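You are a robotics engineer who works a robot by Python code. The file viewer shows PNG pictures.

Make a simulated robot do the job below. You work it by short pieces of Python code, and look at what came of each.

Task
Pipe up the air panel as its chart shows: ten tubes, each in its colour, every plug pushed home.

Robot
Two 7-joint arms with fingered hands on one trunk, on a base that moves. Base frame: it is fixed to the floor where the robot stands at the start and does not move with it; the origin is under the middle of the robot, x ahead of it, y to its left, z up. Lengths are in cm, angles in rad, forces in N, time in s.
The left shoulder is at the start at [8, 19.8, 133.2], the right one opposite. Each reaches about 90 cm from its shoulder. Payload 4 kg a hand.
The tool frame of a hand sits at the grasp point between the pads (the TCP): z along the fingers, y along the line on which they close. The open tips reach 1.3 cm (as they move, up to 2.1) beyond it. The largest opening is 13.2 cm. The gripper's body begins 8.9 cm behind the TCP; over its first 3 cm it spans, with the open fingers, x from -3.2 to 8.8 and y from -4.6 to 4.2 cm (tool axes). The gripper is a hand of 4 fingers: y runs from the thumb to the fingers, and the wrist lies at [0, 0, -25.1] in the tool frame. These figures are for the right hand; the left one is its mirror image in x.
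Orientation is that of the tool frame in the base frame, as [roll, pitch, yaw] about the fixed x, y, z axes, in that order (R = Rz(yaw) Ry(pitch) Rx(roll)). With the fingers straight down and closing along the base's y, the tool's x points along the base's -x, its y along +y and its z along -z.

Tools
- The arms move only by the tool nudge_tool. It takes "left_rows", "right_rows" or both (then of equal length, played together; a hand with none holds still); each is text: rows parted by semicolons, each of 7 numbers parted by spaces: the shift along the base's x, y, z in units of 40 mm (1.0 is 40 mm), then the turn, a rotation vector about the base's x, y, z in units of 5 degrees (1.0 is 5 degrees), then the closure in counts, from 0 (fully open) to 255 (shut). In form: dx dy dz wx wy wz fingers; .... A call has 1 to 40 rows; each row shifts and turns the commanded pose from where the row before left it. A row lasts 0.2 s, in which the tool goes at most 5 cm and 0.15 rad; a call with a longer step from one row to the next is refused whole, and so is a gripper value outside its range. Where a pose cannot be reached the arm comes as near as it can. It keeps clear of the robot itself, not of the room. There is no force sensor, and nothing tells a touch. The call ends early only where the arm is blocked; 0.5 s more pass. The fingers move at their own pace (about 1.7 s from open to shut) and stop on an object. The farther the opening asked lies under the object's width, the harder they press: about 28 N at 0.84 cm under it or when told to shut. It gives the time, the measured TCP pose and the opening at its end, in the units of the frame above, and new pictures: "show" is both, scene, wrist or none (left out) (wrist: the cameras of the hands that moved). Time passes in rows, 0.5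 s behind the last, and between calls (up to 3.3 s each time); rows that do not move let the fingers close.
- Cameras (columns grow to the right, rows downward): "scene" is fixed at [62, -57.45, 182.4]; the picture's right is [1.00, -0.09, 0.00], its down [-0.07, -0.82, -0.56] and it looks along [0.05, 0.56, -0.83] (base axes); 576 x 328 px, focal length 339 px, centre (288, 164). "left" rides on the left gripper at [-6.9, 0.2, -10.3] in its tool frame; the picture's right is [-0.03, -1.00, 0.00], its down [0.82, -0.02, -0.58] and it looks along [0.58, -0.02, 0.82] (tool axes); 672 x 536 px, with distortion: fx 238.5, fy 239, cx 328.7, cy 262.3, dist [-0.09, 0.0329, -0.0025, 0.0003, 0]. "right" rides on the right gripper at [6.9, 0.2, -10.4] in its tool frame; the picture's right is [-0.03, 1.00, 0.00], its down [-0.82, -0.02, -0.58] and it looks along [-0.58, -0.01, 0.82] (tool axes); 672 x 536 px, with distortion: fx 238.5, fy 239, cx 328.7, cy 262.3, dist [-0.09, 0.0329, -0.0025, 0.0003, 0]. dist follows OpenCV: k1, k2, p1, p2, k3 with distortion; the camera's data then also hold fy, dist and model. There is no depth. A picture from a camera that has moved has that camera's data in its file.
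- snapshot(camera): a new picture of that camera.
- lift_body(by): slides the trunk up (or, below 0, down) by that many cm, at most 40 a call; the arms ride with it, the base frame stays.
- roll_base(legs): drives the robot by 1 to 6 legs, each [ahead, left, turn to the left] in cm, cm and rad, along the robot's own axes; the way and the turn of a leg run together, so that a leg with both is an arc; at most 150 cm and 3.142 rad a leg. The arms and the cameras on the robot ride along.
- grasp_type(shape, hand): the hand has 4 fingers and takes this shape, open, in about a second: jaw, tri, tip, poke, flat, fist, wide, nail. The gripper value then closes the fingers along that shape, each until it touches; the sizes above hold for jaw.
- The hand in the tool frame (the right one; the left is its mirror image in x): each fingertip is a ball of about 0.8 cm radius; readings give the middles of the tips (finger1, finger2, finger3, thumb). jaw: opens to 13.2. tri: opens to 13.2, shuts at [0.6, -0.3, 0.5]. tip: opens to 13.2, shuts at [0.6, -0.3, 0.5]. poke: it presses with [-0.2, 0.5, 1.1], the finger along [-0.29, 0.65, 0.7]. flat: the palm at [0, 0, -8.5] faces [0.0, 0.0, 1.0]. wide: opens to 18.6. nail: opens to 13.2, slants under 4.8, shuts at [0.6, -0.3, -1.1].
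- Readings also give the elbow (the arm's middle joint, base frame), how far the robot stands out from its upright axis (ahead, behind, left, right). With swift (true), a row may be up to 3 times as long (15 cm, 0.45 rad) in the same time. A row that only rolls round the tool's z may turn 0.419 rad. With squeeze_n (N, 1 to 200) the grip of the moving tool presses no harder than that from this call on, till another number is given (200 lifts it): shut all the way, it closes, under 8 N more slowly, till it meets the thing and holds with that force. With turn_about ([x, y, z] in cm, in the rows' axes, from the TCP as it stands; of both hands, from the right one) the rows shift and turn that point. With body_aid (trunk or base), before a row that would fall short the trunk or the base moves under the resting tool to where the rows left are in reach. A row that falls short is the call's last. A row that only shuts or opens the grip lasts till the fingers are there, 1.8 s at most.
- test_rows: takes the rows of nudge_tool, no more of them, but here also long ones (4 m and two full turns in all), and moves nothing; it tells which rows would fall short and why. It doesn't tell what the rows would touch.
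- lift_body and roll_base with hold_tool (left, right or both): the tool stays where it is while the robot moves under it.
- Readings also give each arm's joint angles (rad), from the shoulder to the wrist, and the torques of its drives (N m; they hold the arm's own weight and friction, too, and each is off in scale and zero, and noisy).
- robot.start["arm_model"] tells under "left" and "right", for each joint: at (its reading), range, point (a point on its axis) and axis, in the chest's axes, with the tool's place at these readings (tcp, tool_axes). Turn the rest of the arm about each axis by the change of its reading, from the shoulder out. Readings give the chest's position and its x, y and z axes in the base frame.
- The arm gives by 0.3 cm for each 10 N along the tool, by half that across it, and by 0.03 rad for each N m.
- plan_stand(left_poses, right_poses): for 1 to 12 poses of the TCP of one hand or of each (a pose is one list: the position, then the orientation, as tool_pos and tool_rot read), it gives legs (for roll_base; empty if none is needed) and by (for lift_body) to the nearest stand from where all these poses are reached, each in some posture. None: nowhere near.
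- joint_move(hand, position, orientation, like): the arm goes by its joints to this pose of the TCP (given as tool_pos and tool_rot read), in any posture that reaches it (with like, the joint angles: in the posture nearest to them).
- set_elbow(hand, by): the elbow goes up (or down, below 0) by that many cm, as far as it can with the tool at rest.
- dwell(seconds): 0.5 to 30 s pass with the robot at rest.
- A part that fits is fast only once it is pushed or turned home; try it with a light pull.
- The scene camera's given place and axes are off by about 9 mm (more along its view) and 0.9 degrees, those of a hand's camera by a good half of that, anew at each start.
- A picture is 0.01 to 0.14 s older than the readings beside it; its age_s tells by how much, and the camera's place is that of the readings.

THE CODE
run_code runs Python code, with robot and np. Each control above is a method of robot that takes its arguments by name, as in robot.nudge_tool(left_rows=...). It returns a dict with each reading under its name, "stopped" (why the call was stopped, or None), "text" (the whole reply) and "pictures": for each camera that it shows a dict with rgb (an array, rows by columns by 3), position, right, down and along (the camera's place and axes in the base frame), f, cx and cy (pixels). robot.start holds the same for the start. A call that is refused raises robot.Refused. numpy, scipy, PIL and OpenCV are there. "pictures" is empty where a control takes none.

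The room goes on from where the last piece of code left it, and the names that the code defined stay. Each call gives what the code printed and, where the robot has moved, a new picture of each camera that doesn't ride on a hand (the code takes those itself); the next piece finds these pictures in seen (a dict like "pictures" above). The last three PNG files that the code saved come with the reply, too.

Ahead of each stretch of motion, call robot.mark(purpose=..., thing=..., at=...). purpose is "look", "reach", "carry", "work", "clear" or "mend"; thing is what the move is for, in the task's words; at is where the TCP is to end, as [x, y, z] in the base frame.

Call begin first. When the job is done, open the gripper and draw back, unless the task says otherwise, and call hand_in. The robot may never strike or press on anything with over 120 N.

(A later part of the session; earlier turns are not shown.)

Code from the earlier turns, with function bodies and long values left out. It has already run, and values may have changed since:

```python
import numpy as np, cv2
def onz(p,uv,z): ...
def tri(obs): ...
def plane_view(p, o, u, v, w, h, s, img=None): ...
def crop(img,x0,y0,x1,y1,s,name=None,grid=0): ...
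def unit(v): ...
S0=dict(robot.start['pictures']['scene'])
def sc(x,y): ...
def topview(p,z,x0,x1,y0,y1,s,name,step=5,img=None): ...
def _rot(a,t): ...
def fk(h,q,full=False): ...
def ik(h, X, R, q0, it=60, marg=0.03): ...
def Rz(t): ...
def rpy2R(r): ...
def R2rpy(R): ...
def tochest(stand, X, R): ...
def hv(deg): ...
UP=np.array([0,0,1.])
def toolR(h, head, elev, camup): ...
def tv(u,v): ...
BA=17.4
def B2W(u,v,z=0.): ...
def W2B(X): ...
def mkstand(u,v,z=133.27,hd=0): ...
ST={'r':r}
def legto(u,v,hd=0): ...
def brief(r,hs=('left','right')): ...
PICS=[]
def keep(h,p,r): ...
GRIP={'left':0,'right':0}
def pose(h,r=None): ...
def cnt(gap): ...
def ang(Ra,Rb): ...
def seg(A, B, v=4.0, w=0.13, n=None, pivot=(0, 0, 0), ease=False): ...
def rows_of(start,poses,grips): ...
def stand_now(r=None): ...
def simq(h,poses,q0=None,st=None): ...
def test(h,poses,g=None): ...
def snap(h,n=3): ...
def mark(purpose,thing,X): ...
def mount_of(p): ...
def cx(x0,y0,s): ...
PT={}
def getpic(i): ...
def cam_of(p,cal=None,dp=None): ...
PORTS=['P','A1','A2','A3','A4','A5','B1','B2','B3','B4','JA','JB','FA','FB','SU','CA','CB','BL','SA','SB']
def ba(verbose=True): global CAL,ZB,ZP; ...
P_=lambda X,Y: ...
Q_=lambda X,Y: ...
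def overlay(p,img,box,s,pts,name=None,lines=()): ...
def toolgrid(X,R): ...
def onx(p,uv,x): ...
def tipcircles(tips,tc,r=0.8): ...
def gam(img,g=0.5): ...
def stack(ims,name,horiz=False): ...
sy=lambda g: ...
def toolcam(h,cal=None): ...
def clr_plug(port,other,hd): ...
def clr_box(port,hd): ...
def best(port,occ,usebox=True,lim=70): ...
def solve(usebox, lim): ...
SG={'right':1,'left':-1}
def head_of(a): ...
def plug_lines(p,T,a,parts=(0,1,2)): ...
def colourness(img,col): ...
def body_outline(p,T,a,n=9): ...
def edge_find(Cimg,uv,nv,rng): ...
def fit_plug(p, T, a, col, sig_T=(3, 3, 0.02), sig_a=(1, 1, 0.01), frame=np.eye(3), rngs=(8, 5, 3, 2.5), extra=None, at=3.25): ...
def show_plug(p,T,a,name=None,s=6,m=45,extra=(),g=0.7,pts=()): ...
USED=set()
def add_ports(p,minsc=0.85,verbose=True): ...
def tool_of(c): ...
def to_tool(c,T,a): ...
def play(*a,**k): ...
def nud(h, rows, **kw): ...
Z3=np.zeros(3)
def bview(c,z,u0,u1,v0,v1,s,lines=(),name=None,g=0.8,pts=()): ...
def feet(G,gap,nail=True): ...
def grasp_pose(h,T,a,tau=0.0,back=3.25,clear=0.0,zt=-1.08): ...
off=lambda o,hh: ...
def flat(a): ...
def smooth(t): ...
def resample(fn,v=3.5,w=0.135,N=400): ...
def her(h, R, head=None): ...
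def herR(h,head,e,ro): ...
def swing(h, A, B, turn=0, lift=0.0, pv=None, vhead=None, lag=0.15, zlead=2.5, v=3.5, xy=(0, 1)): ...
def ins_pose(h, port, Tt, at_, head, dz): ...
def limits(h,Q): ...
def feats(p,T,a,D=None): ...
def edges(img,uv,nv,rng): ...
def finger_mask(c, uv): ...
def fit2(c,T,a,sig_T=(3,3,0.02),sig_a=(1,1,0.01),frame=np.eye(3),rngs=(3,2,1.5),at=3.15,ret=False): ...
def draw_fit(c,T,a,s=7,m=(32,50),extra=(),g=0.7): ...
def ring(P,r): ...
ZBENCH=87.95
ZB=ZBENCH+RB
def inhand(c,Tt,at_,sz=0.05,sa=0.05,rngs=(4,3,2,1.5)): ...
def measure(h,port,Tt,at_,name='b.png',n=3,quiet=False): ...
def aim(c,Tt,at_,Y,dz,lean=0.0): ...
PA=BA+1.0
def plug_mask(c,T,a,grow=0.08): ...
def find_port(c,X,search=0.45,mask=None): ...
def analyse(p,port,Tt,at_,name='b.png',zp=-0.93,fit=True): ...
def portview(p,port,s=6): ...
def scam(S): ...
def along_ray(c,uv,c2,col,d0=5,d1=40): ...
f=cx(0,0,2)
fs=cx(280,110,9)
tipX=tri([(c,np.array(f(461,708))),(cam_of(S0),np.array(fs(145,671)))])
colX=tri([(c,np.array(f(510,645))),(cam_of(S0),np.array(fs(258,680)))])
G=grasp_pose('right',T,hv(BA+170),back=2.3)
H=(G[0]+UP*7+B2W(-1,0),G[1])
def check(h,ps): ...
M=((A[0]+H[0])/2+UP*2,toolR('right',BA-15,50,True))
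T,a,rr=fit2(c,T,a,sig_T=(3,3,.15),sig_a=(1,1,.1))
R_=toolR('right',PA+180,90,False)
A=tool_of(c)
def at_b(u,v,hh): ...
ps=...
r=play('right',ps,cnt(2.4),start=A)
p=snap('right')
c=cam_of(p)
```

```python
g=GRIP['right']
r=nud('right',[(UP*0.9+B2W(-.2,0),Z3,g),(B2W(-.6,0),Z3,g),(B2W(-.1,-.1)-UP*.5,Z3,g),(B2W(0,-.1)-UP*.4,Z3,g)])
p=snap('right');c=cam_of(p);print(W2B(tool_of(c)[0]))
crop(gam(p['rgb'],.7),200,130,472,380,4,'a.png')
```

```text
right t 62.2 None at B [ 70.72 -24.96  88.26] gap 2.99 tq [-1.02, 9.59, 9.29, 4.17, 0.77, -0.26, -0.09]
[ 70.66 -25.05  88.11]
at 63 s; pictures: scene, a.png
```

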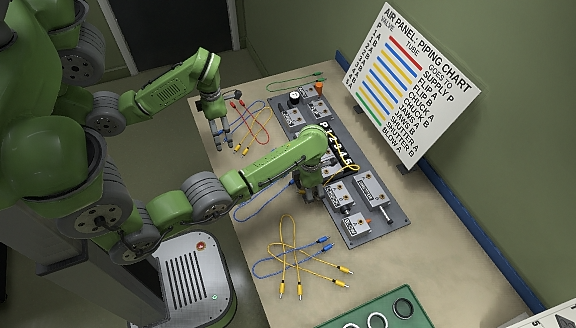

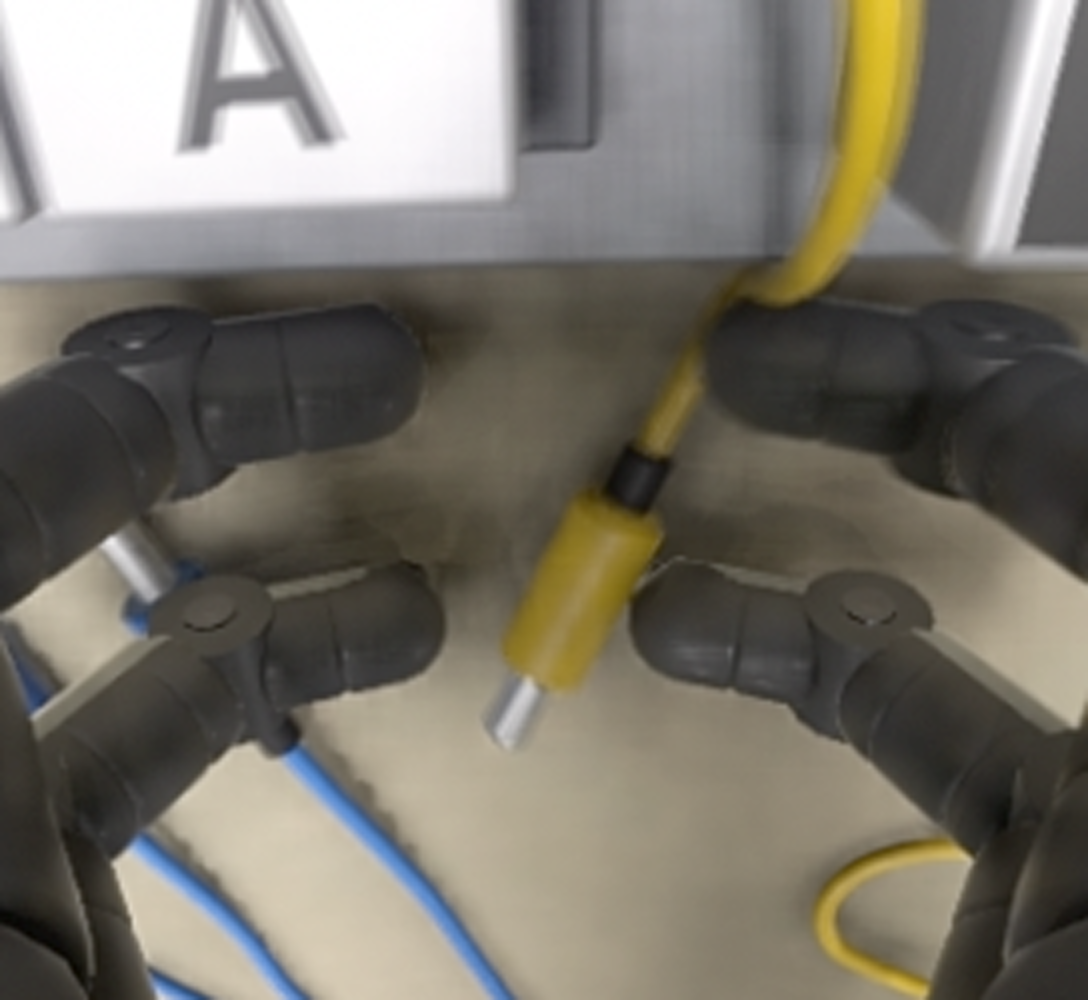

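```python
print(r['right_fingertips'],r['text'][:300])
p=snap('right');c=cam_of(p);print(W2B(tool_of(c)[0]))
crop(gam(p['rgb'],.5),320,160,460,330,7,'a.png')
```

```text
[[1.85, 2.84, -0.83], [-1.82, 2.02, -1.12], [-1.81, -1.99, -1.13], [1.89, -1.95, -1.11]] t: 62.2
left_tool_pos: [47.49, 16.35, 98.68]
left_tool_rot: [-3.14, 0.0, -2.843]
left_finger_gap: 13.17
left_shape: jaw
left_fingertips: [[-1.81, 7.38, 0.49], [1.84, 7.39, 0.43], [1.74, -7.4, 0.51], [-1.81, -7.4, 0.43]]
left_joint angles: [-0.119, -1.035, 1.679, 1.405, 1.887, 2.819, -2.707]
left_joi
[ 70.63 -24.92  87.87]
at 63 s; pictures: a.png
```

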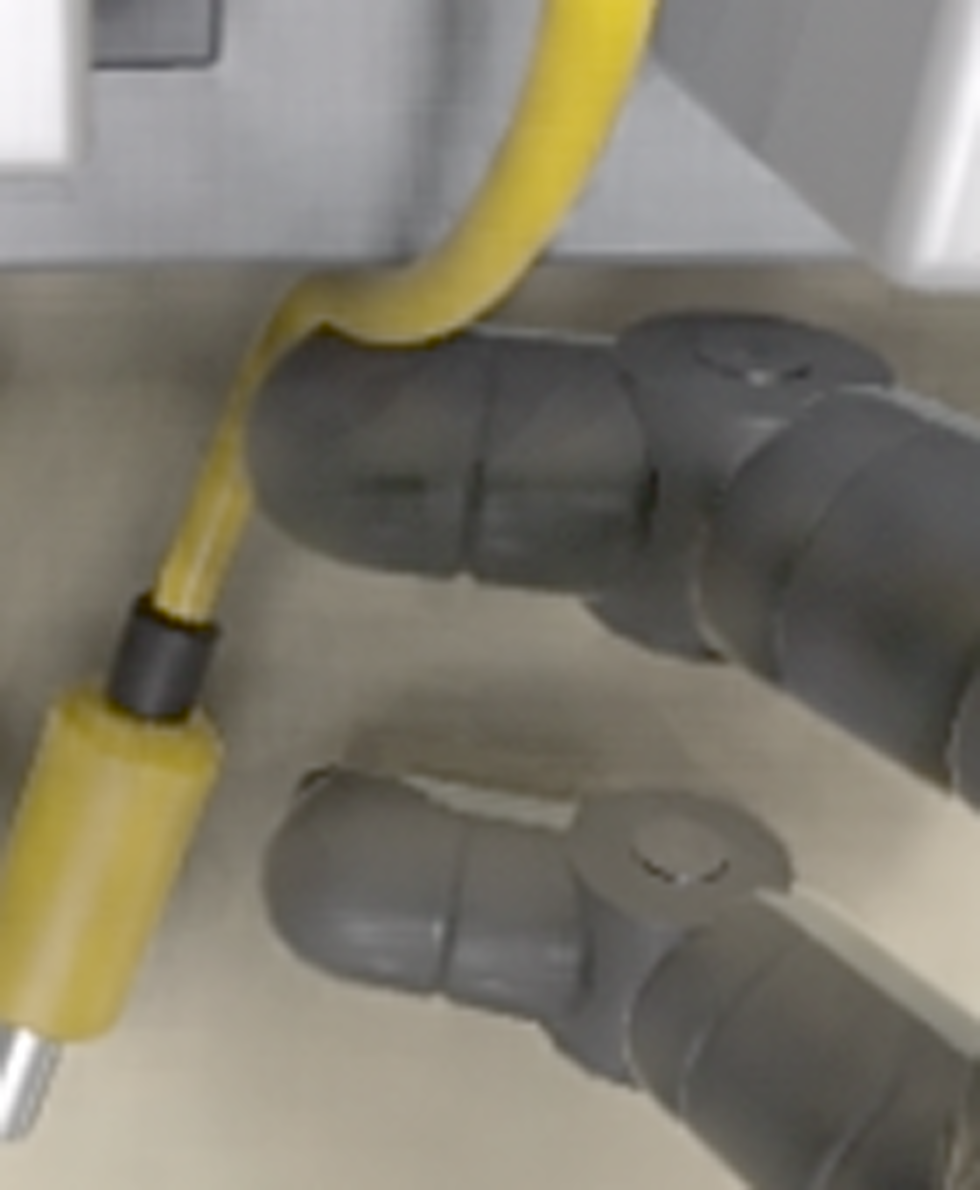

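```python
r=nud('right',[(-UP*.1,Z3,GRIP['right'])]+[(Z3,Z3,255)]*4,squeeze_n=5);print(r['right_fingertips'])
pg=snap('right',1);g=255
mark('carry','yellow tube plug to CHUCK B',PT['CB']+UP*4)
r=nud('right',[(UP*0.8+B2W(-.3,0),Z3,g)]*3+[(UP*1.5+B2W(-.5,0),Z3,g)]);print(r['right_fingertips'])
p=snap('right')
stack([crop(gam(q['rgb'],.6),280,150,400,350,5) for q in (pg,p)],'b.png',True)
```

```text
right t 66.0 None at B [ 70.66 -24.84  87.83] gap 0.09 tq [-0.93, 12.44, 12.06, 5.42, 0.44, -0.07, -0.05]
[[1.77, 1.28, -1.25], [-1.81, 1.19, -1.1], [-1.88, -1.19, -1.08], [1.91, -0.07, -1.22]]
right t 67.2 None at B [ 69.29 -24.74  91.67] gap 0.01 tq [-0.4, 12.62, 12.9, 5.8, -0.01, 0.09, -0.03]
[[1.78, 1.18, -1.27], [-1.83, 1.15, -1.11], [-1.88, -1.19, -1.08], [1.91, -0.07, -1.22]]
at 68 s; pictures: scene, b.png
```

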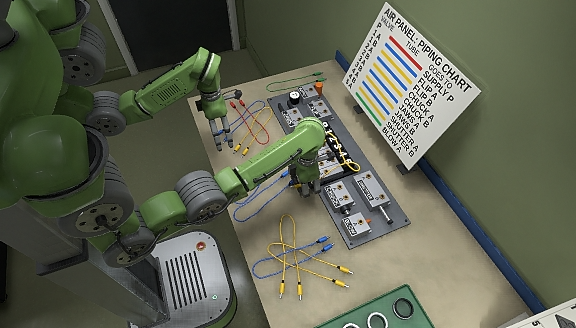

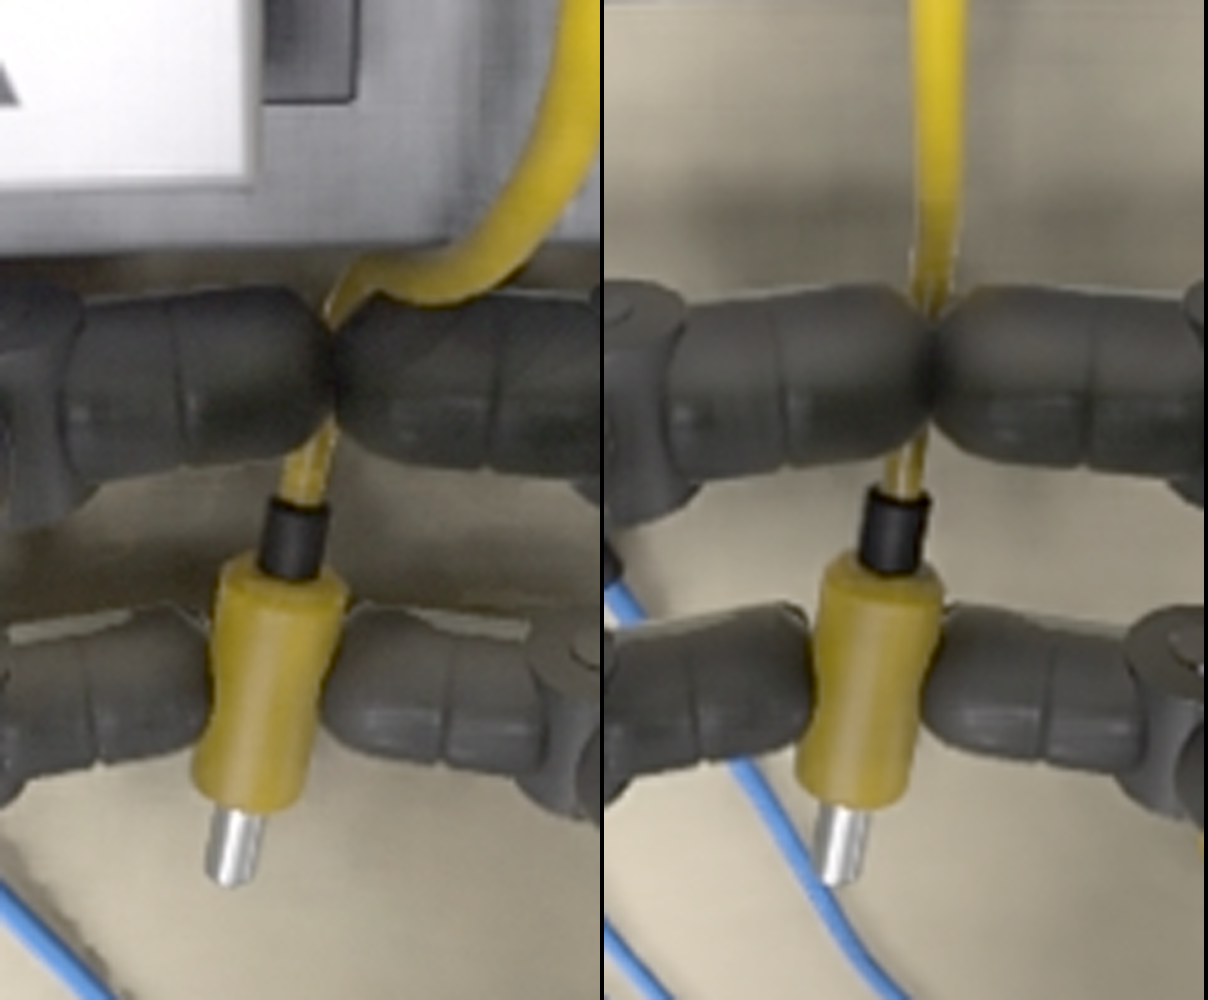

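```python
c=cam_of(p);print(inhand(c,np.array([-4.7,-.45,-1.5]),unit([-1,-.14,-.15]),sz=0.1,sa=0.15))
A=tool_of(c);R_=toolR('right',PA+180,90,False)
mark('mend','yellow tube plug',B2W(67.3,-28.5,87.7))
ps=[at_b(68.3,-26.5,3.6),at_b(67.6,-28.2,2.2),at_b(67.4,-28.5,1.0),at_b(67.3,-28.5,0.35),at_b(67.3,-28.5,0.35),at_b(67.6,-28.5,0.6)]
r=play('right',ps,[255]*4+[cnt(2.5)]*2,start=A)
p=snap('right');c=cam_of(p)
T,a,e,b=fit_plug(c,B2W(62.6,-28.1,ZB),hv(PA+172),'y',sig_T=(3,3,.1),sig_a=(1,1,.05),rngs=(14,10,6,3));T,a,rr=fit2(c,T,a,sig_T=(3,3,.1),sig_a=(1,1,.05));print(W2B(T),W2B(a),head_of(a)-BA,rr)
draw_fit(c,T,a,s=3,m=(150,160)).save('a.png')
```

```text
(array([-4.47, -0.46, -1.31]), array([-0.98, -0.15, -0.1 ]), array([-0.23,  0.23, -0.14, -0.16,  0.2 , -0.15]))
right t 70.3 at B [ 67.68 -28.34  88.29] err [0.08 0.16 0.02] 0.26 deg gap 2.34 q [-0.14 -0.16  1.31  0.56  2.42  2.12 -2.18]
[ 63.37 -27.01  88.69] [-0.93  0.36  0.01] 159.1996303187876 [-0.03  0.04 -0.26  0.17 -0.29  0.07]
at 70 s; pictures: scene, a.png
```

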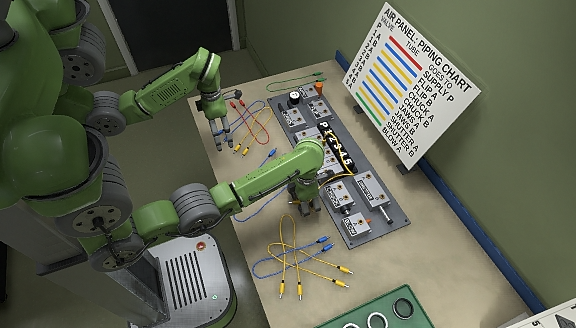

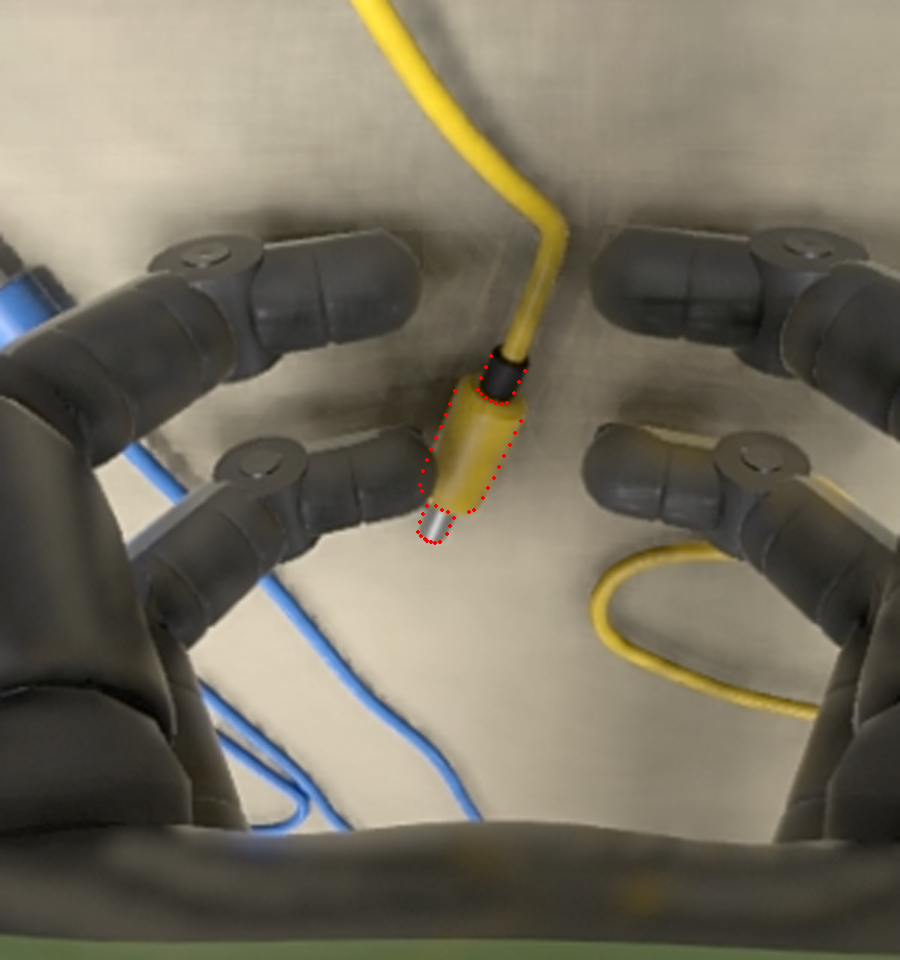

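```python
def pick(h,c,T,a,what,back=3.15,slide=0.0,pre=0.8,lift=((0,0,.8),(0,0,.8),(0,0,.8),(0,0,1.5)),gap=None,press=0.25,name='b.png',yaw=0.0,to=None):
    a=flat(a);a2=Rz(np.radians(yaw))@a;G=grasp_pose(h,T-back*a+back*a2,a2,back=back);A=tool_of(c);l=np.cross(UP,a2)
    off=lambda o,hh:(G[0]+l*o+UP*hh,G[1])
    mark('reach',what,off(slide,0)[0])
    ps=seg(A,off(0,pre+.5),v=2.2) if A[0][2]-G[0][2]>pre+.7 else seg(A,off(0,pre),n=2)
    ps+=[off(0,pre*.9),off(slide*.35,.42),off(slide*.7,.15),off(slide,-press*.5),off(slide,-press)] if slide else [off(0,.5),off(0,.1),off(0,-press),off(0,-press)]
    n=len(ps);ps+=[ps[-1]]*3;g0=GRIP[h] if gap is None else cnt(gap)
    r=play(h,ps,[g0]*n+[255]*3,start=A,squeeze_n=5);print(' tq',r[h+'_joint torques'],'tips',r[h+'_fingertips'])
    pg=snap(h,1)
    mark('carry',what,r[h+'_tool_pos'] if to is None else to)
    r=nud(h,[(B2W(*d),Z3,255) for d in lift]);print(' tips',r[h+'_fingertips'])
    p=snap(h);c=cam_of(p);s=SG[h]
    Tt,at_,rr=inhand(c,np.array([-s*(1.8+back),0,-.95]),np.array([-s*1.,0,0]),sz=0.03,sa=0.05,rngs=(7,4,3,2,1.5));print(' in hand',Tt,at_,rr)
    X,R=tool_of(c)
    stack([crop(gam(pg['rgb'],.6),290,190,385,345,4),draw_fit(c,X+R@Tt,R@at_,s=4,m=(48,78))],name,True)
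    return c,Tt,at_
c,Tt,at_=pick('right',c,T,a,'yellow tube plug for CHUCK B',to=PT['CB']+UP*4)
```

```text
right t 72.6 at B [ 67.83 -28.69  87.67] err [-0.17  0.08  0.25] 0.44 deg gap 0.83 q [-0.14 -0.13  1.23  0.62  2.41  2.12 -1.8 ]
 tq [-0.26, 9.03, 9.8, 4.16, 0.15, -0.04, 0.05] tips [[1.81, 0.87, -1.08], [-1.8, 1.28, -1.11], [-1.78, -1.34, -1.13], [1.95, -1.06, -1.07]]
right t 74.0 None at B [ 67.97 -28.69  91.11] gap 0.41 tq [-0.54, 11.69, 13.2, 5.82, 0.01, 0.08, -0.02]
 tips [[1.82, 0.55, -1.09], [-1.8, 1.25, -1.23], [-1.79, -1.22, -1.11], [1.88, -0.89, -1.16]]
 in hand [-4.52  0.06 -0.74] [-1.    0.02  0.07] [ 0.08  0.03 -0.27 -0.11  0.65 -0.23]
at 74 s; pictures: scene, b.png
```

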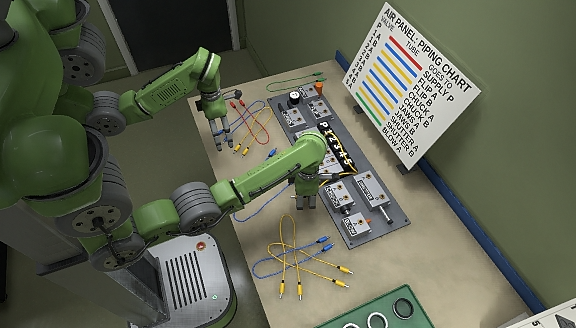

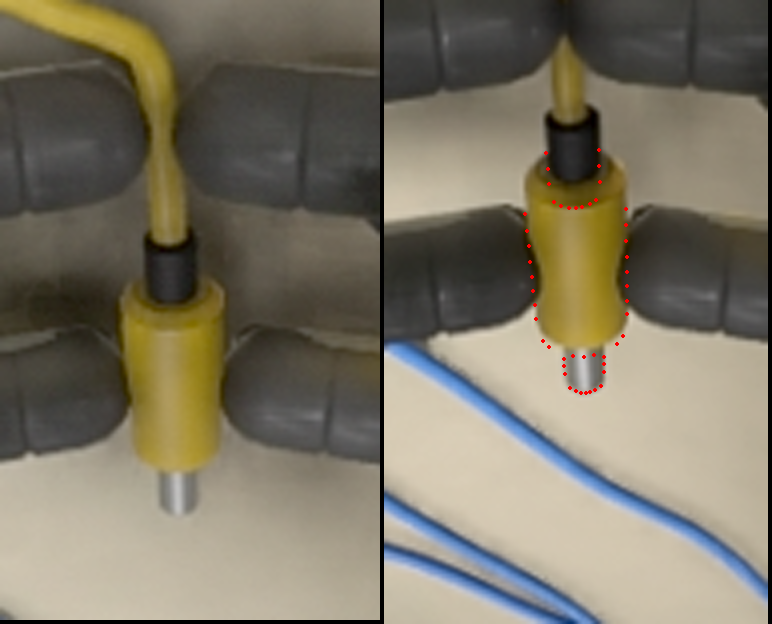

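```python
def escore(c,T,a):
    uv,nv,K=feats(c,T,a);off,st=edges(c['rgb'].astype(np.float32),uv,nv,1.0);w=finger_mask(c,uv)
    return sum(np.sum((np.minimum(st,70)*np.exp(-off**2/1.0)*w)[K==k])/max(w[K==k].sum(),3) for k in range(6))
def inhand_ms(c,zp=-0.95,backs=np.arange(2.0,3.7,0.12),sz=0.03,sa=0.05):
    s=SG[c['hand']];X,R=tool_of(c);cand=[]
    for b in backs:
        for sy_ in(-.1,-.05,0,.05,.1):
            for y0 in(-.1,0,.1):
                a_=unit([-s,sy_,0]);Tt=np.array([-s*1.8,y0,zp])+a_*b;cand.append((escore(c,X+R@Tt,R@a_),b,Tt,a_))
    cand.sort(key=lambda q:-q[0]);out=[]
    for sc,b,Tt,a_ in cand[:3]:
        T,a,rr=fit2(c,X+R@Tt,R@a_,sig_T=(.5,.5,sz),sig_a=(1,.2,sa),frame=R,rngs=(3,2,1.5),at=b);out.append((escore(c,T,a),R.T@(T-X),R.T@a,rr))
    out.sort(key=lambda q:-q[0]);return out[0][1:]
Tt,at_,rr=inhand_ms(c);print(Tt,at_,rr)
X,R=tool_of(c);draw_fit(c,X+R@Tt,R@at_,s=5,m=(40,60)).save('b.png')
for hd in (0,-10,-20,-30):
    B=ins_pose('right','CB',Tt,at_,PA+hd,2.5)
    ps,ro=swing('right',pose('right'),B,0,lift=2.5,xy=(0.25,1),vhead=BA-20,lag=0.0);print(hd,ro);ok=check('right',ps)
```

```text
[-4.26  0.06 -1.  ] [-1.    0.03 -0.02] [ 0.16  0.15 -0.22  0.01 -0.05  0.06]
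0 -0.6027585570753209
13 rows; ik 0.02 end [-0.02 -0.45  0.78  1.23  2.86 -0.03 -1.25] margin [1.6  0.47 0.18 0.68 0.   0.68 1.15] step 0.26 every row is in reach
-10 -0.6027585570753498
12 rows; ik 0.01 end [-0.14 -0.25  0.4   1.49  1.67  0.35 -0.26] margin [1.58 0.49 0.18 0.7  0.52 0.68 1.17] step 0.46 every row is in reach
-20 -0.6027585570753498
12 rows; ik 0.01 end [-0.26 -0.27  0.58  1.31  1.42  0.68 -0.19] margin [1.54 0.52 0.18 0.7  0.55 0.68 1.18] step 0.33 every row is in reach
-30 -0.6027585570753498
12 rows; ik 0.01 end [-0.35 -0.23  0.68  1.12  1.28  0.99 -0.22] margin [1.51 0.55 0.18 0.7  0.55 0.68 1.19] step 0.25 every row is in reach
at 74 s; pictures: scene, b.png
```

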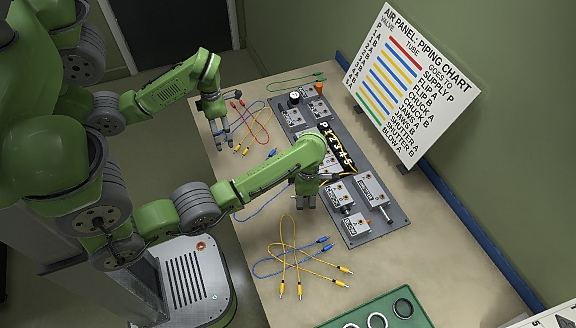

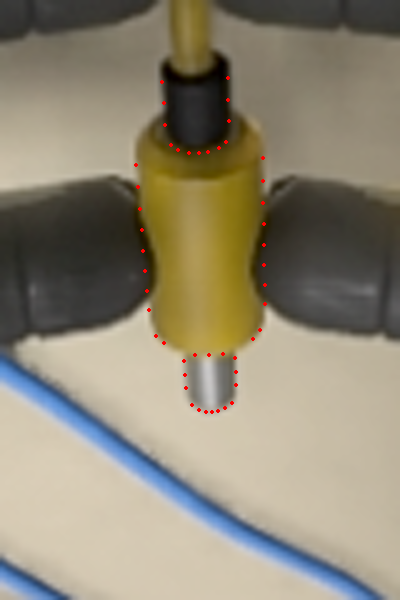

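```python
def analyse(p,port,Tt,at_,name='b.png',fit=True,zp=-0.95):
    c=cam_of(p);rr=None;s=SG[p['hand']];X,R=tool_of(c)
    if fit:
        b=(abs(Tt[0])-1.8)/abs(at_[0]);T0=Tt.copy()
        T,a,rr=fit2(c,X+R@T0,R@at_,sig_T=(.5,.5,0.02),sig_a=(1,.2,0.025),frame=R,rngs=(4,3,2,1.5),at=b);Tt,at_=R.T@(T-X),R.T@a
    Y,sc,_=find_port(c,PT[port],mask=plug_mask(c,X+R@Tt,R@at_))
    ot=[]
    for n in PORTS:
        if n!=port and n not in USED and np.linalg.norm(PT[n]-PT[port])<5:
            q=find_port(c,PT[n],mask=plug_mask(c,X+R@Tt,R@at_))
            if q[1]>0.93 and q[2]>25: ot.append(q[0]-PT[n])
    if sc<0.8: Y=PT[port]+(np.mean(ot,0) if ot else 0)
    d=X+R@Tt-Y;f_=flat(R[:,2]);l_=np.cross(UP,f_);aw=R@at_
    print('tip in tool',Tt,'axis',at_,'res',rr);print(' port seen',W2B(Y-PT[port])[:2],'%.2f'%sc,'others',[W2B(o)[:2] for o in ot],'| tip-port fwd %.2f left %.2f up %.2f | lean fwd %.1f left %.1f'%(d@f_,d@l_,d[2],np.degrees(aw@f_),np.degrees(aw@l_)))
    if name: draw_fit(c,X+R@Tt,aw,s=5,m=(60,66),extra=[ring(Y,.45)]).save(name)
    return c,Tt,at_,Y
B=ins_pose('right','CB',Tt,at_,PA-20,2.6)
ps,ro=swing('right',pose('right'),B,0,lift=2.5,xy=(0.25,1),vhead=BA-20,lag=0.0)
ps+=[(B[0]-UP*1.2,B[1]),(B[0]-UP*1.8,B[1])]
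if check('right',ps):
    mark('carry','yellow tube plug to CHUCK B',ps[-1][0]);r=play('right',ps)
    p=snap('right');c,Tt,at_,Y=analyse(p,'CB',Tt,at_)
```

```text
14 rows; ik 0.01 end [-0.26 -0.24  0.52  1.28  1.35  0.68 -0.11] margin [1.54 0.52 0.18 0.7  0.55 0.68 1.18] step 0.33 every row is in reach
right t 78.1 at B [ 80.15 -34.24  98.25] err [-0.18  0.    0.21] 0.33 deg gap 0.41 q [-0.26 -0.26  0.54  1.27  1.35  0.68 -0.11]
tip in tool [-4.2   0.09 -1.04] axis [-1.    0.03 -0.04] res [ 0.05  0.08 -0.26 -0.13 -0.09  0.04]
 port seen [-0.08  0.14] 0.95 others [array([-0.08,  0.09])] | tip-port fwd -0.07 left -0.11 up 1.08 | lean fwd -1.0 left -0.5
at 78 s; pictures: scene, b.png
```

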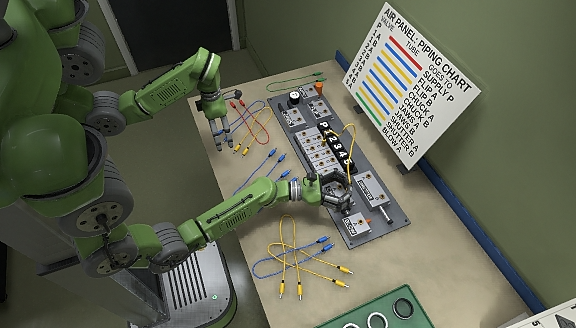

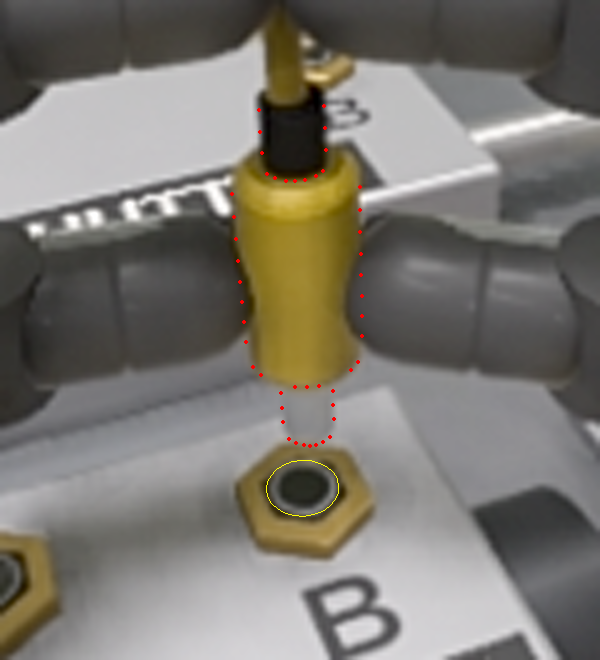

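```python
def fz(h,r,r0):
    q=np.array(r[h+'_joint angles']);x,R,P,Ax=fk(h,q,True);x=x+R@np.array([-1.8*SG[h],0,-1]);J=np.cross(Ax,x-P)/100
    dt=np.array(r[h+'_joint torques'])-np.array(r0[h+'_joint torques']);w=np.array([1,1,1,1.5,3,3,0])
    F=np.linalg.solve((J*w[:,None]).T@(J*w[:,None])+np.diag([.02,.02,0.001]),(J*w[:,None]).T@(dt*w));return F
def enter(h,port,c,Tt,at_,Y,what,depth=0.55,bias=-0.04,name='b.png',fixlean=True):
    X,R=tool_of(c);f_=flat(R[:,2]);d=X+R@Tt-Y;ST['r0']=ST['r'];dz=d[2]
    A,B=aim(c,Tt,at_,Y+f_*bias,0.0)
    if not fixlean or ang(A[1],B[1])<np.radians(1.8): B=(Y+f_*bias-R@Tt,R)
    mark('work',what,B[0]-UP*1.2)
    hs=[max(dz-0.4,0.3) if dz>0.3 else dz]
    while hs[-1]>-depth+1e-6: hs.append(max(hs[-1]-0.3,-depth))
    r=play(h,[(B[0]+UP*z,B[1]) for z in hs],255,start=A);print(' force',fz(h,r,ST['r0']))
    p=snap(h,2);cc=cam_of(p);X,R=tool_of(cc)
    draw_fit(cc,X+R@Tt,R@at_,s=5,m=(45,60)).save(name);return p
def seat(h,port,push=2.35,pull=0.45,name='b.png',sq=24):
    n=int(np.ceil(push/0.33));r=nud(h,[(-UP*push/n,Z3,255)]*n,squeeze_n=sq);F=fz(h,r,ST['r0']);p1=snap(h,2);print(' push force',F)
    up=max(-F[2],0)/10.5+pull;r=nud(h,[(UP*up/4,Z3,255)]*4);F=fz(h,r,ST['r0']);p2=snap(h,2);print(' pull force',F,r[h+'_fingertips'])
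    stack([portview(q,port,5) for q in (p1,p2)],name,True);ST['load']=F[2]/10.5;return p2
p=enter('right','CB',c,Tt,at_,Y,'yellow plug into CHUCK B')
```

```text
right t 79.7 at B [ 80.38 -34.19  96.78] err [ 0.12 -0.13  0.15] 0.26 deg gap 0.41 q [-0.26 -0.22  0.49  1.24  1.28  0.69 -0.03]
 force [ 1.16  0.22 -3.68]
at 80 s; pictures: scene, b.png
```

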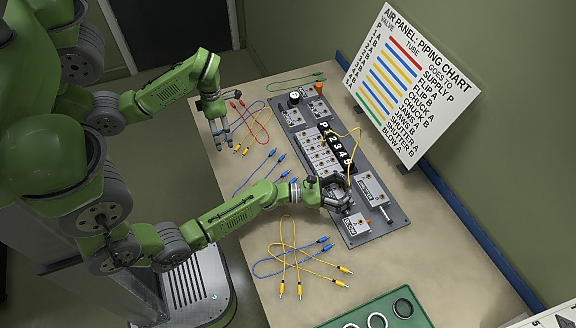

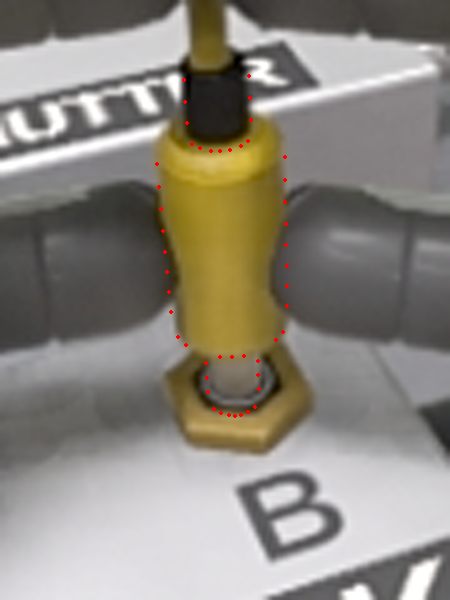

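```python
p=seat('right','CB',push=2.2)
S=snap('scene');bview(scam(S),ZB,42,100,-62,26,13,name='c.png',g=1)
```

```text
right t 81.5 None at B [ 80.38 -34.12  95.82] gap 0.13 tq [-1.58, -2.98, -1.66, -3.52, 2.2, -0.65, -0.01]
 push force [  0.39   2.13 -20.66]
right t 82.9 None at B [ 80.21 -34.13  97.13] gap 0.11 tq [0.13, 8.37, 9.98, 6.39, -0.5, 0.04, 0.06]
 pull force [ 1.62 -0.91 -0.72] [[1.8, 0.4, -1.29], [-1.8, 0.98, -1.32], [-1.79, -1.1, -1.17], [1.94, -0.56, -1.2]]
at 84 s; pictures: scene, b.png, c.png
```

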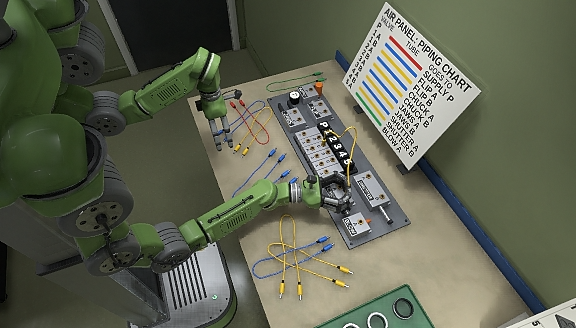

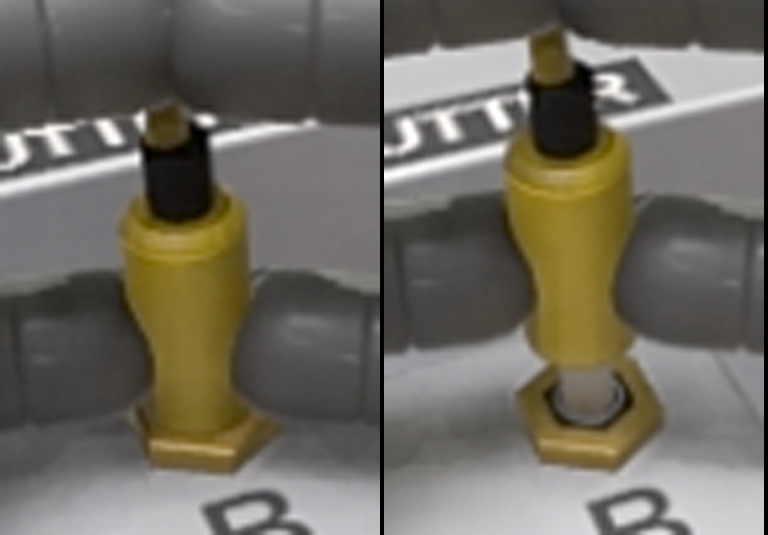

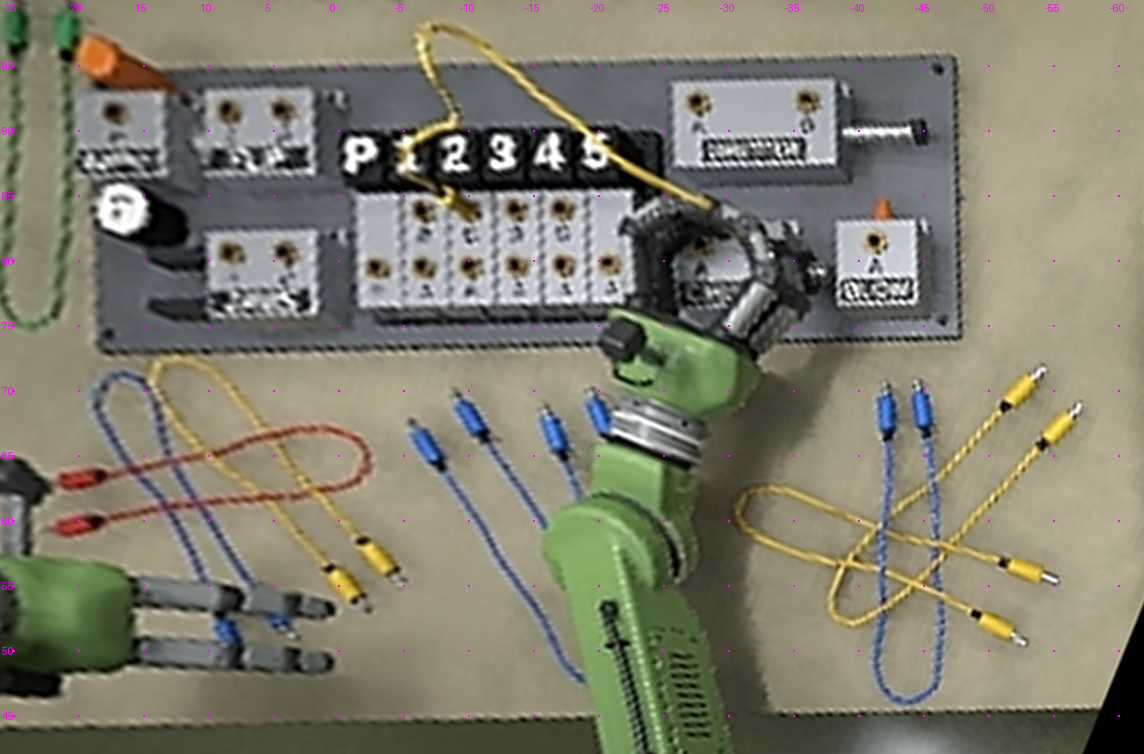

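```python
Tt,at_,rr=inhand_ms(cam_of(p));c,Tt,at_,Y=analyse(p,'CB',Tt,at_,None)
for q in (PICS[-2],):
    cc=cam_of(q);X,R=tool_of(cc);print('tilt of hand',np.degrees(R[2,2]),np.degrees(R[2,1]),'pinch height',(X+R@[-1.8,0,-1.1])[2]-ZP)
g=255;X,R=tool_of(c);dz=(X+R@Tt-Y)[2]
r=nud('right',[(-UP*(dz+0.8)/3,Z3,g)]*3,squeeze_n=8);print(fz('right',r,ST['r0']))
p1=snap('right',1)
r=nud('right',[(Z3,Z3,cnt(1.75)),(UP*0.3,Z3,cnt(1.75)),(UP*0.4,Z3,cnt(1.75)),(UP*0.4,Z3,cnt(1.75))]);print(fz('right',r,ST['r0']))
p=snap('right')
stack([portview(q,'CB',5) for q in (p1,p)],'b.png',True)
```

```text
tip in tool [-4.3   0.13 -1.14] axis [-0.99  0.06 -0.08] res [-0.31  0.05 -0.25 -0.18  0.28 -0.18]
 port seen [-0.08 -0.05] 0.76 others [array([-0.08, -0.05])] | tip-port fwd -0.08 left -0.00 up -0.32 | lean fwd -3.3 left -2.2
tilt of hand 1.9921037310837113 -1.573852135372592 pinch height 0.9937423628207256
right t 84.6 None at B [ 80.25 -34.25  96.45] gap 0.0 tq [0.24, 5.85, 7.73, 4.4, 0.06, 0.08, -0.01]
[ 1.11 -0.97 -4.67]
right t 86.8 None at B [ 80.16 -34.12  97.15] gap 1.81 tq [-0.35, 8.42, 10.29, 6.67, -0.62, -0.05, 0.06]
[ 0.73 -0.17 -0.03]
at 87 s; pictures: scene, b.png
```

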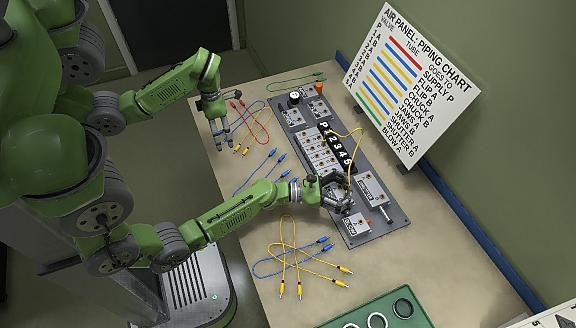

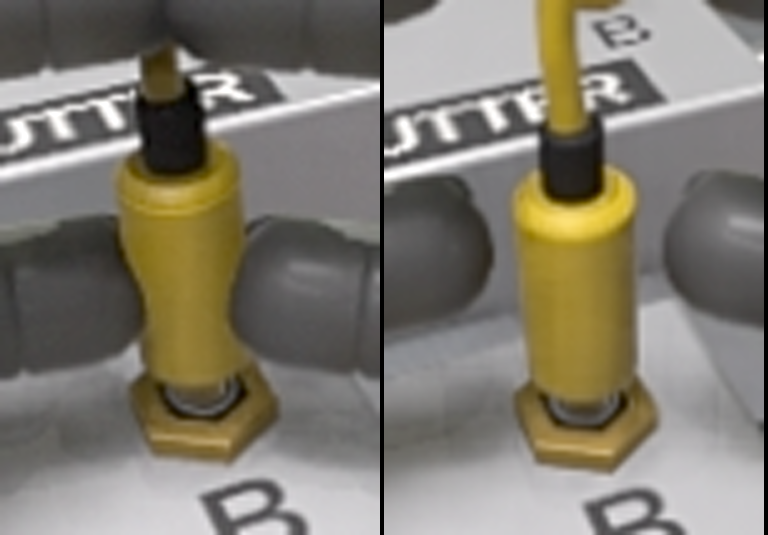

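```python
c=cam_of(p);X,R=tool_of(c);Y=find_port(c,PT['CA'])[0]-PT['CA']+PT['CB']
T,a,rr=fit2(c,Y-UP*0.6,-UP,sig_T=(.02,.02,.5),sig_a=(.05,.05,1),at=0.5);print(W2B(T-Y),W2B(a),rr,'in tool',R.T@(T-3.05*a-X))
Rn=toolR('right',PA-20,2,True);Pn=T-3.1*a;Xn=Pn-Rn@np.array([-1.8,0,-1.05])
print(W2B(Xn-X))
r=play('right',seg((X,R),(Xn,Rn),n=2)+[(Xn,Rn)]*3,[GRIP['right']]*2+[255]*3,start=(X,R),squeeze_n=10);print(r['right_fingertips'],fz('right',r,ST['r0']))
p=seat('right','CB',push=2.35,pull=0.4)
```

```text
[-0.01  0.01 -0.79] [-0.04 -0.   -1.  ] [ 0.05  0.27 -0.26 -0.05 -0.15  0.04] in tool [-1.97  0.04 -0.88]
[ 0.26 -0.08 -0.17]
right t 90.4 at B [ 80.52 -34.28  97.31] err [ 0.   -0.01  0.28] 0.44 deg gap 0.23 q [-0.25 -0.26  0.59  1.24  1.44  0.67 -0.2 ]
[[1.82, 0.66, -1.05], [-1.81, 1.12, -1.13], [-1.81, -1.2, -1.12], [1.94, -0.74, -1.15]] [-1.65  0.03  0.14]
right t 92.5 None at B [ 80.64 -34.27  96.34] gap 0.07 tq [-1.79, -3.6, -3.52, -5.06, 2.55, -0.26, 0.11]
 push force [  3.06   2.87 -23.95]
right t 94.5 None at B [ 80.47 -34.31  97.61] gap 0.07 tq [0.25, 6.45, 8.51, 5.16, -0.24, 0.11, 0.01]
 pull force [ 0.76 -0.84 -3.12] [[1.82, 0.6, -1.09], [-1.85, 1.0, -1.25], [-1.75, -1.04, -1.12], [1.87, -0.57, -1.08]]
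at 94 s; pictures: scene, b.png
```

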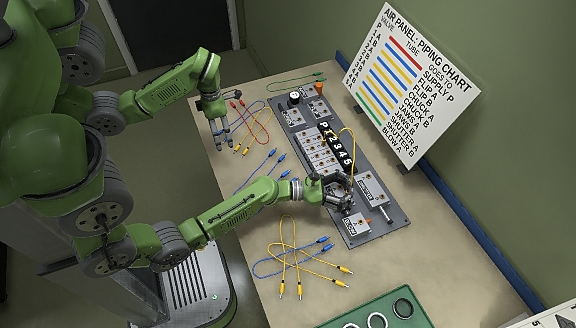

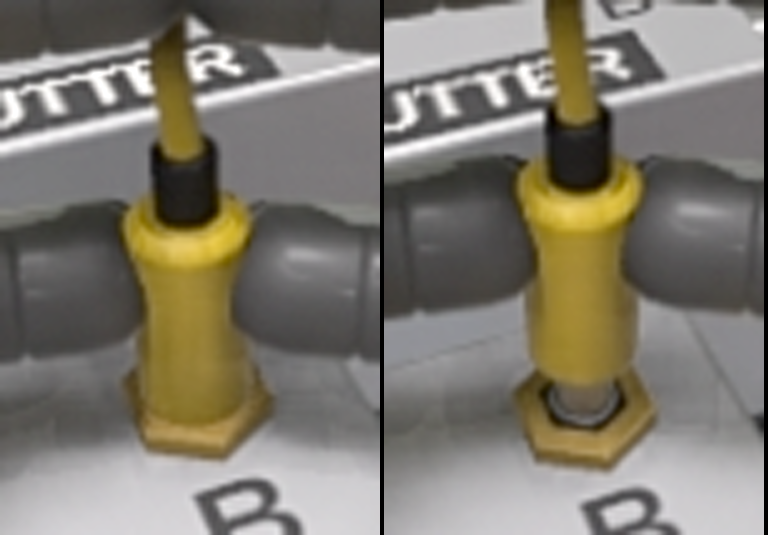

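```python
def seat(h,port,push=2.2,pull=0.35,name='b.png',sq=24,zc=None):
    # zc: commanded height now (default: the measured one, arm unloaded)
    z0=ST['r'][h+'_tool_pos'][2] if zc is None else zc
    n=int(np.ceil(push/0.35));r=nud(h,[(-UP*push/n,Z3,255)]*n,squeeze_n=sq);F=fz(h,r,ST['r0']);p1=snap(h,2)
    z1=(r[h+'_tool_pos'][2]+tool_of(cam_of(p1))[0][2])/2;give=z1-(z0-push);print(' push force',F,'went %.2f give %.2f'%(z0-z1,give))
    up=give+pull;r=nud(h,[(UP*up*k,Z3,255) for k in(.35,.3,.2,.15)]);F=fz(h,r,ST['r0']);p2=snap(h,2)
    z2=(r[h+'_tool_pos'][2]+tool_of(cam_of(p2))[0][2])/2;print(' pull force',F,'rose %.2f'%(z2-z1))
    stack([portview(q,port,5) for q in (p1,p2)],name,True);ST['load']=pull;return p2
ST['r0']=ST['r']
p=seat('right','CB',push=2.4,zc=97.4)
```

```text
right t 96.1 None at B [ 80.61 -34.22  96.51] gap 0.1 tq [-1.59, -3.27, -3.51, -5.14, 2.54, 0.03, 0.11]
 push force [  2.8    2.82 -20.87] went 0.91 give 1.49
right t 97.1 None at B [ 80.66 -34.25  96.58] gap 0.1 tq [-0.47, 8.5, 11.36, 7.21, -0.45, -0.36, 0.0]
 pull force [0.54 1.47 3.65] rose 0.10
at 97 s; pictures: scene, b.png
```

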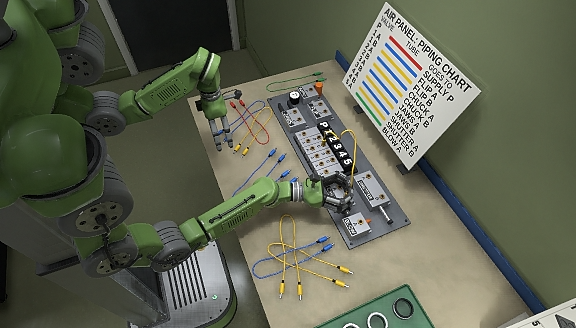

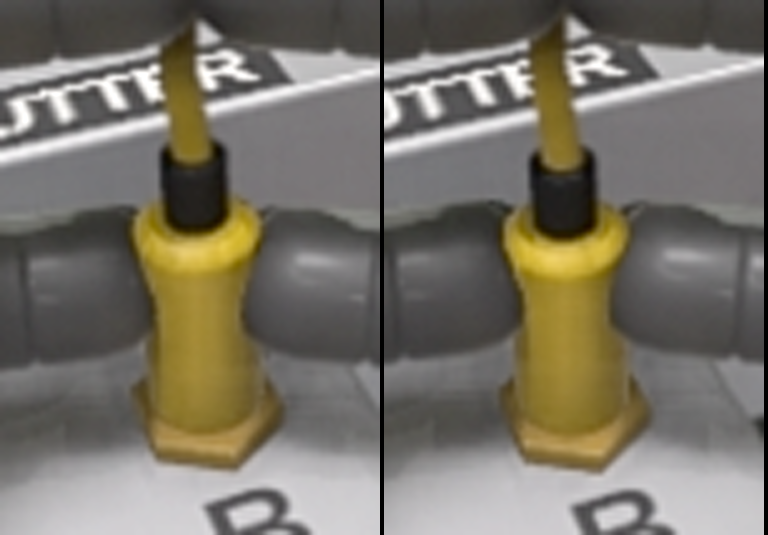

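```python
USED.add('CB')
lib8=r'''
def hoverpose(h,T,a,dz=5.0,back=3.15):
    G=grasp_pose(h,T,flat(a),back=back);return (G[0]+UP*dz,G[1])
def sols(h,P,st,branch=-1):
    out=[];X,R=tochest(st,*P)
    for j5 in ((0.7,-0.5) if branch<0 else (2.3,)):
        for j7 in (-2.2,0,2.2):
            az=np.arctan2(X[1]-(19.7 if h=='left' else -19.7),X[0]-8)*(1 if h=='left' else -1)
            q,n=ik(h,X,R,[az,-0.2,1.0,0.95,j5,2.3*branch,j7],it=120)
            if n<0.05 and np.sign(q[5])==branch and not any(abs(o[6]-q[6])<1.5 for o in out): out.append(q)
    return out
def nominal(h,back=3.15): return np.array([-SG[h]*(1.8+back),0,-0.95]),np.array([-SG[h]*1.,0,0])
def report(h,ps,q0,st,tag=''):
    Q,E=simq(h,ps,q0,st);print(tag,h,len(ps),'err %.2f'%E.max(),'end',Q[-1],'margin',limits(h,Q),'minJ6 %.2f'%np.abs(Q[:,5]).min(),'step %.2f'%np.abs(np.diff(np.r_[[q0],Q],axis=0)).max());return Q
def arm_pts(h,q,st):
    x,R,P,Ax=fk(h,q,True);Q=Rz(st[2]);o=np.array([st[0],st[1],st[3]]);s=SG[h];out=[]
    def cap(a,b,r0,r1,n=6):
        for t in np.linspace(0,1,n): out.append(np.r_[Q@(a+(b-a)*t)+o,r0+(r1-r0)*t])
    cap(P[2],P[3],6,6);cap(P[3],P[5],6,5,9);cap(P[5],x+R@[0,0,-14],5,3.5,4);cap(x+R@[0,0,-12],x+R@[0,0,-10],5,5,2)
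    cap(x+R@[7*s,0,-10.5],x+R@[4*s,0,-11.5],2.2,2,2)
    for gx in(1.8,-1.8):
        for gy in(1,-1): cap(x+R@[gx,1.6*gy,-1],x+R@[gx,5.4*gy,-4.7],1,1.2,4);cap(x+R@[gx,5.4*gy,-4.7],x+R@[gx,3.3*gy,-8.6],1.2,1.2,3)
    return np.array(out)
def arms_gap(ql,qr,st):
    a,b=arm_pts('left',ql,st),arm_pts('right',qr,st)
    return (np.linalg.norm(a[:,None,:3]-b[None,:,:3],axis=2)-a[:,None,3]-b[None,:,3]).min()
'''
open('lib8.py','w').write(lib8); exec(lib8)
cs=scam(S)
def scene_plug(cs,tip,col,colour):
    T=B2W(*tip,ZB);a=unit(T-B2W(*col,ZB));return T,a
Yc1=(B2W(55.4,-55.3,ZB),hv(BA-103));Yc2=(B2W(50.6,-52.8,ZB),hv(BA-118))
st=mkstand(15,-25)
for h,pl,park,port,hd in (('right',Yc1,B2W(64,-66,98),'B3',40),('left',Yc2,B2W(52,-48,96),'JB',-20)):
    H=hoverpose(h,*pl,dz=8);G=hoverpose(h,*pl,dz=0)
    for br in (-1,1):
      for q in sols(h,H,st,br):
        K=(park,G[1]);ps=seg(H,G)+seg(G,K);B=ins_pose(h,port,*nominal(h),PA+hd,8)
        sw,ro=swing(h,K,B,0,lift=8,vhead=PA+hd);print('start',q,'roll',round(ro));report(h,ps+sw+seg(B,(B[0]-UP*9,B[1])),q,st,'  ')
```

```text
start [ 0.17 -0.72  1.63  1.03  1.   -2.52  1.06] roll -36
   right 30 err 0.01 end [-0.3   0.17  0.22  1.12  1.84 -0.49 -0.04] margin [1.39 0.48 0.   0.38 1.02 0.19 1.65] minJ6 0.48 step 0.38
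start [ 0.17 -0.57  1.36  1.27  1.87  2.83  1.93] roll -36
   right 30 err 53.63 end [-0.28  1.02 -0.45  2.57  2.24  2.84  3.  ] margin [1.39 0.68 0.   0.   0.21 0.   0.  ] minJ6 2.54 step 1.56
start [-0.96  0.31  0.98  0.55  0.86 -2.33 -1.8 ] roll -81
   left 28 err 50.65 end [ 0.08 -0.38  1.37  1.74  1.51 -2.86 -3.  ] margin [0.89 0.61 0.   0.   0.94 0.   0.  ] minJ6 2.09 step 1.83
start [-0.96  0.4   0.66  0.89  2.12  2.55 -0.55] roll -81
   left 28 err 10.47 end [ 0.39  0.22 -0.35  1.72  1.76 -0.84  0.26] margin [0.89 0.76 0.   0.08 0.   0.05 0.9 ] minJ6 0.20 step 1.94
at 97 s; pictures: none, as the robot has not moved
```

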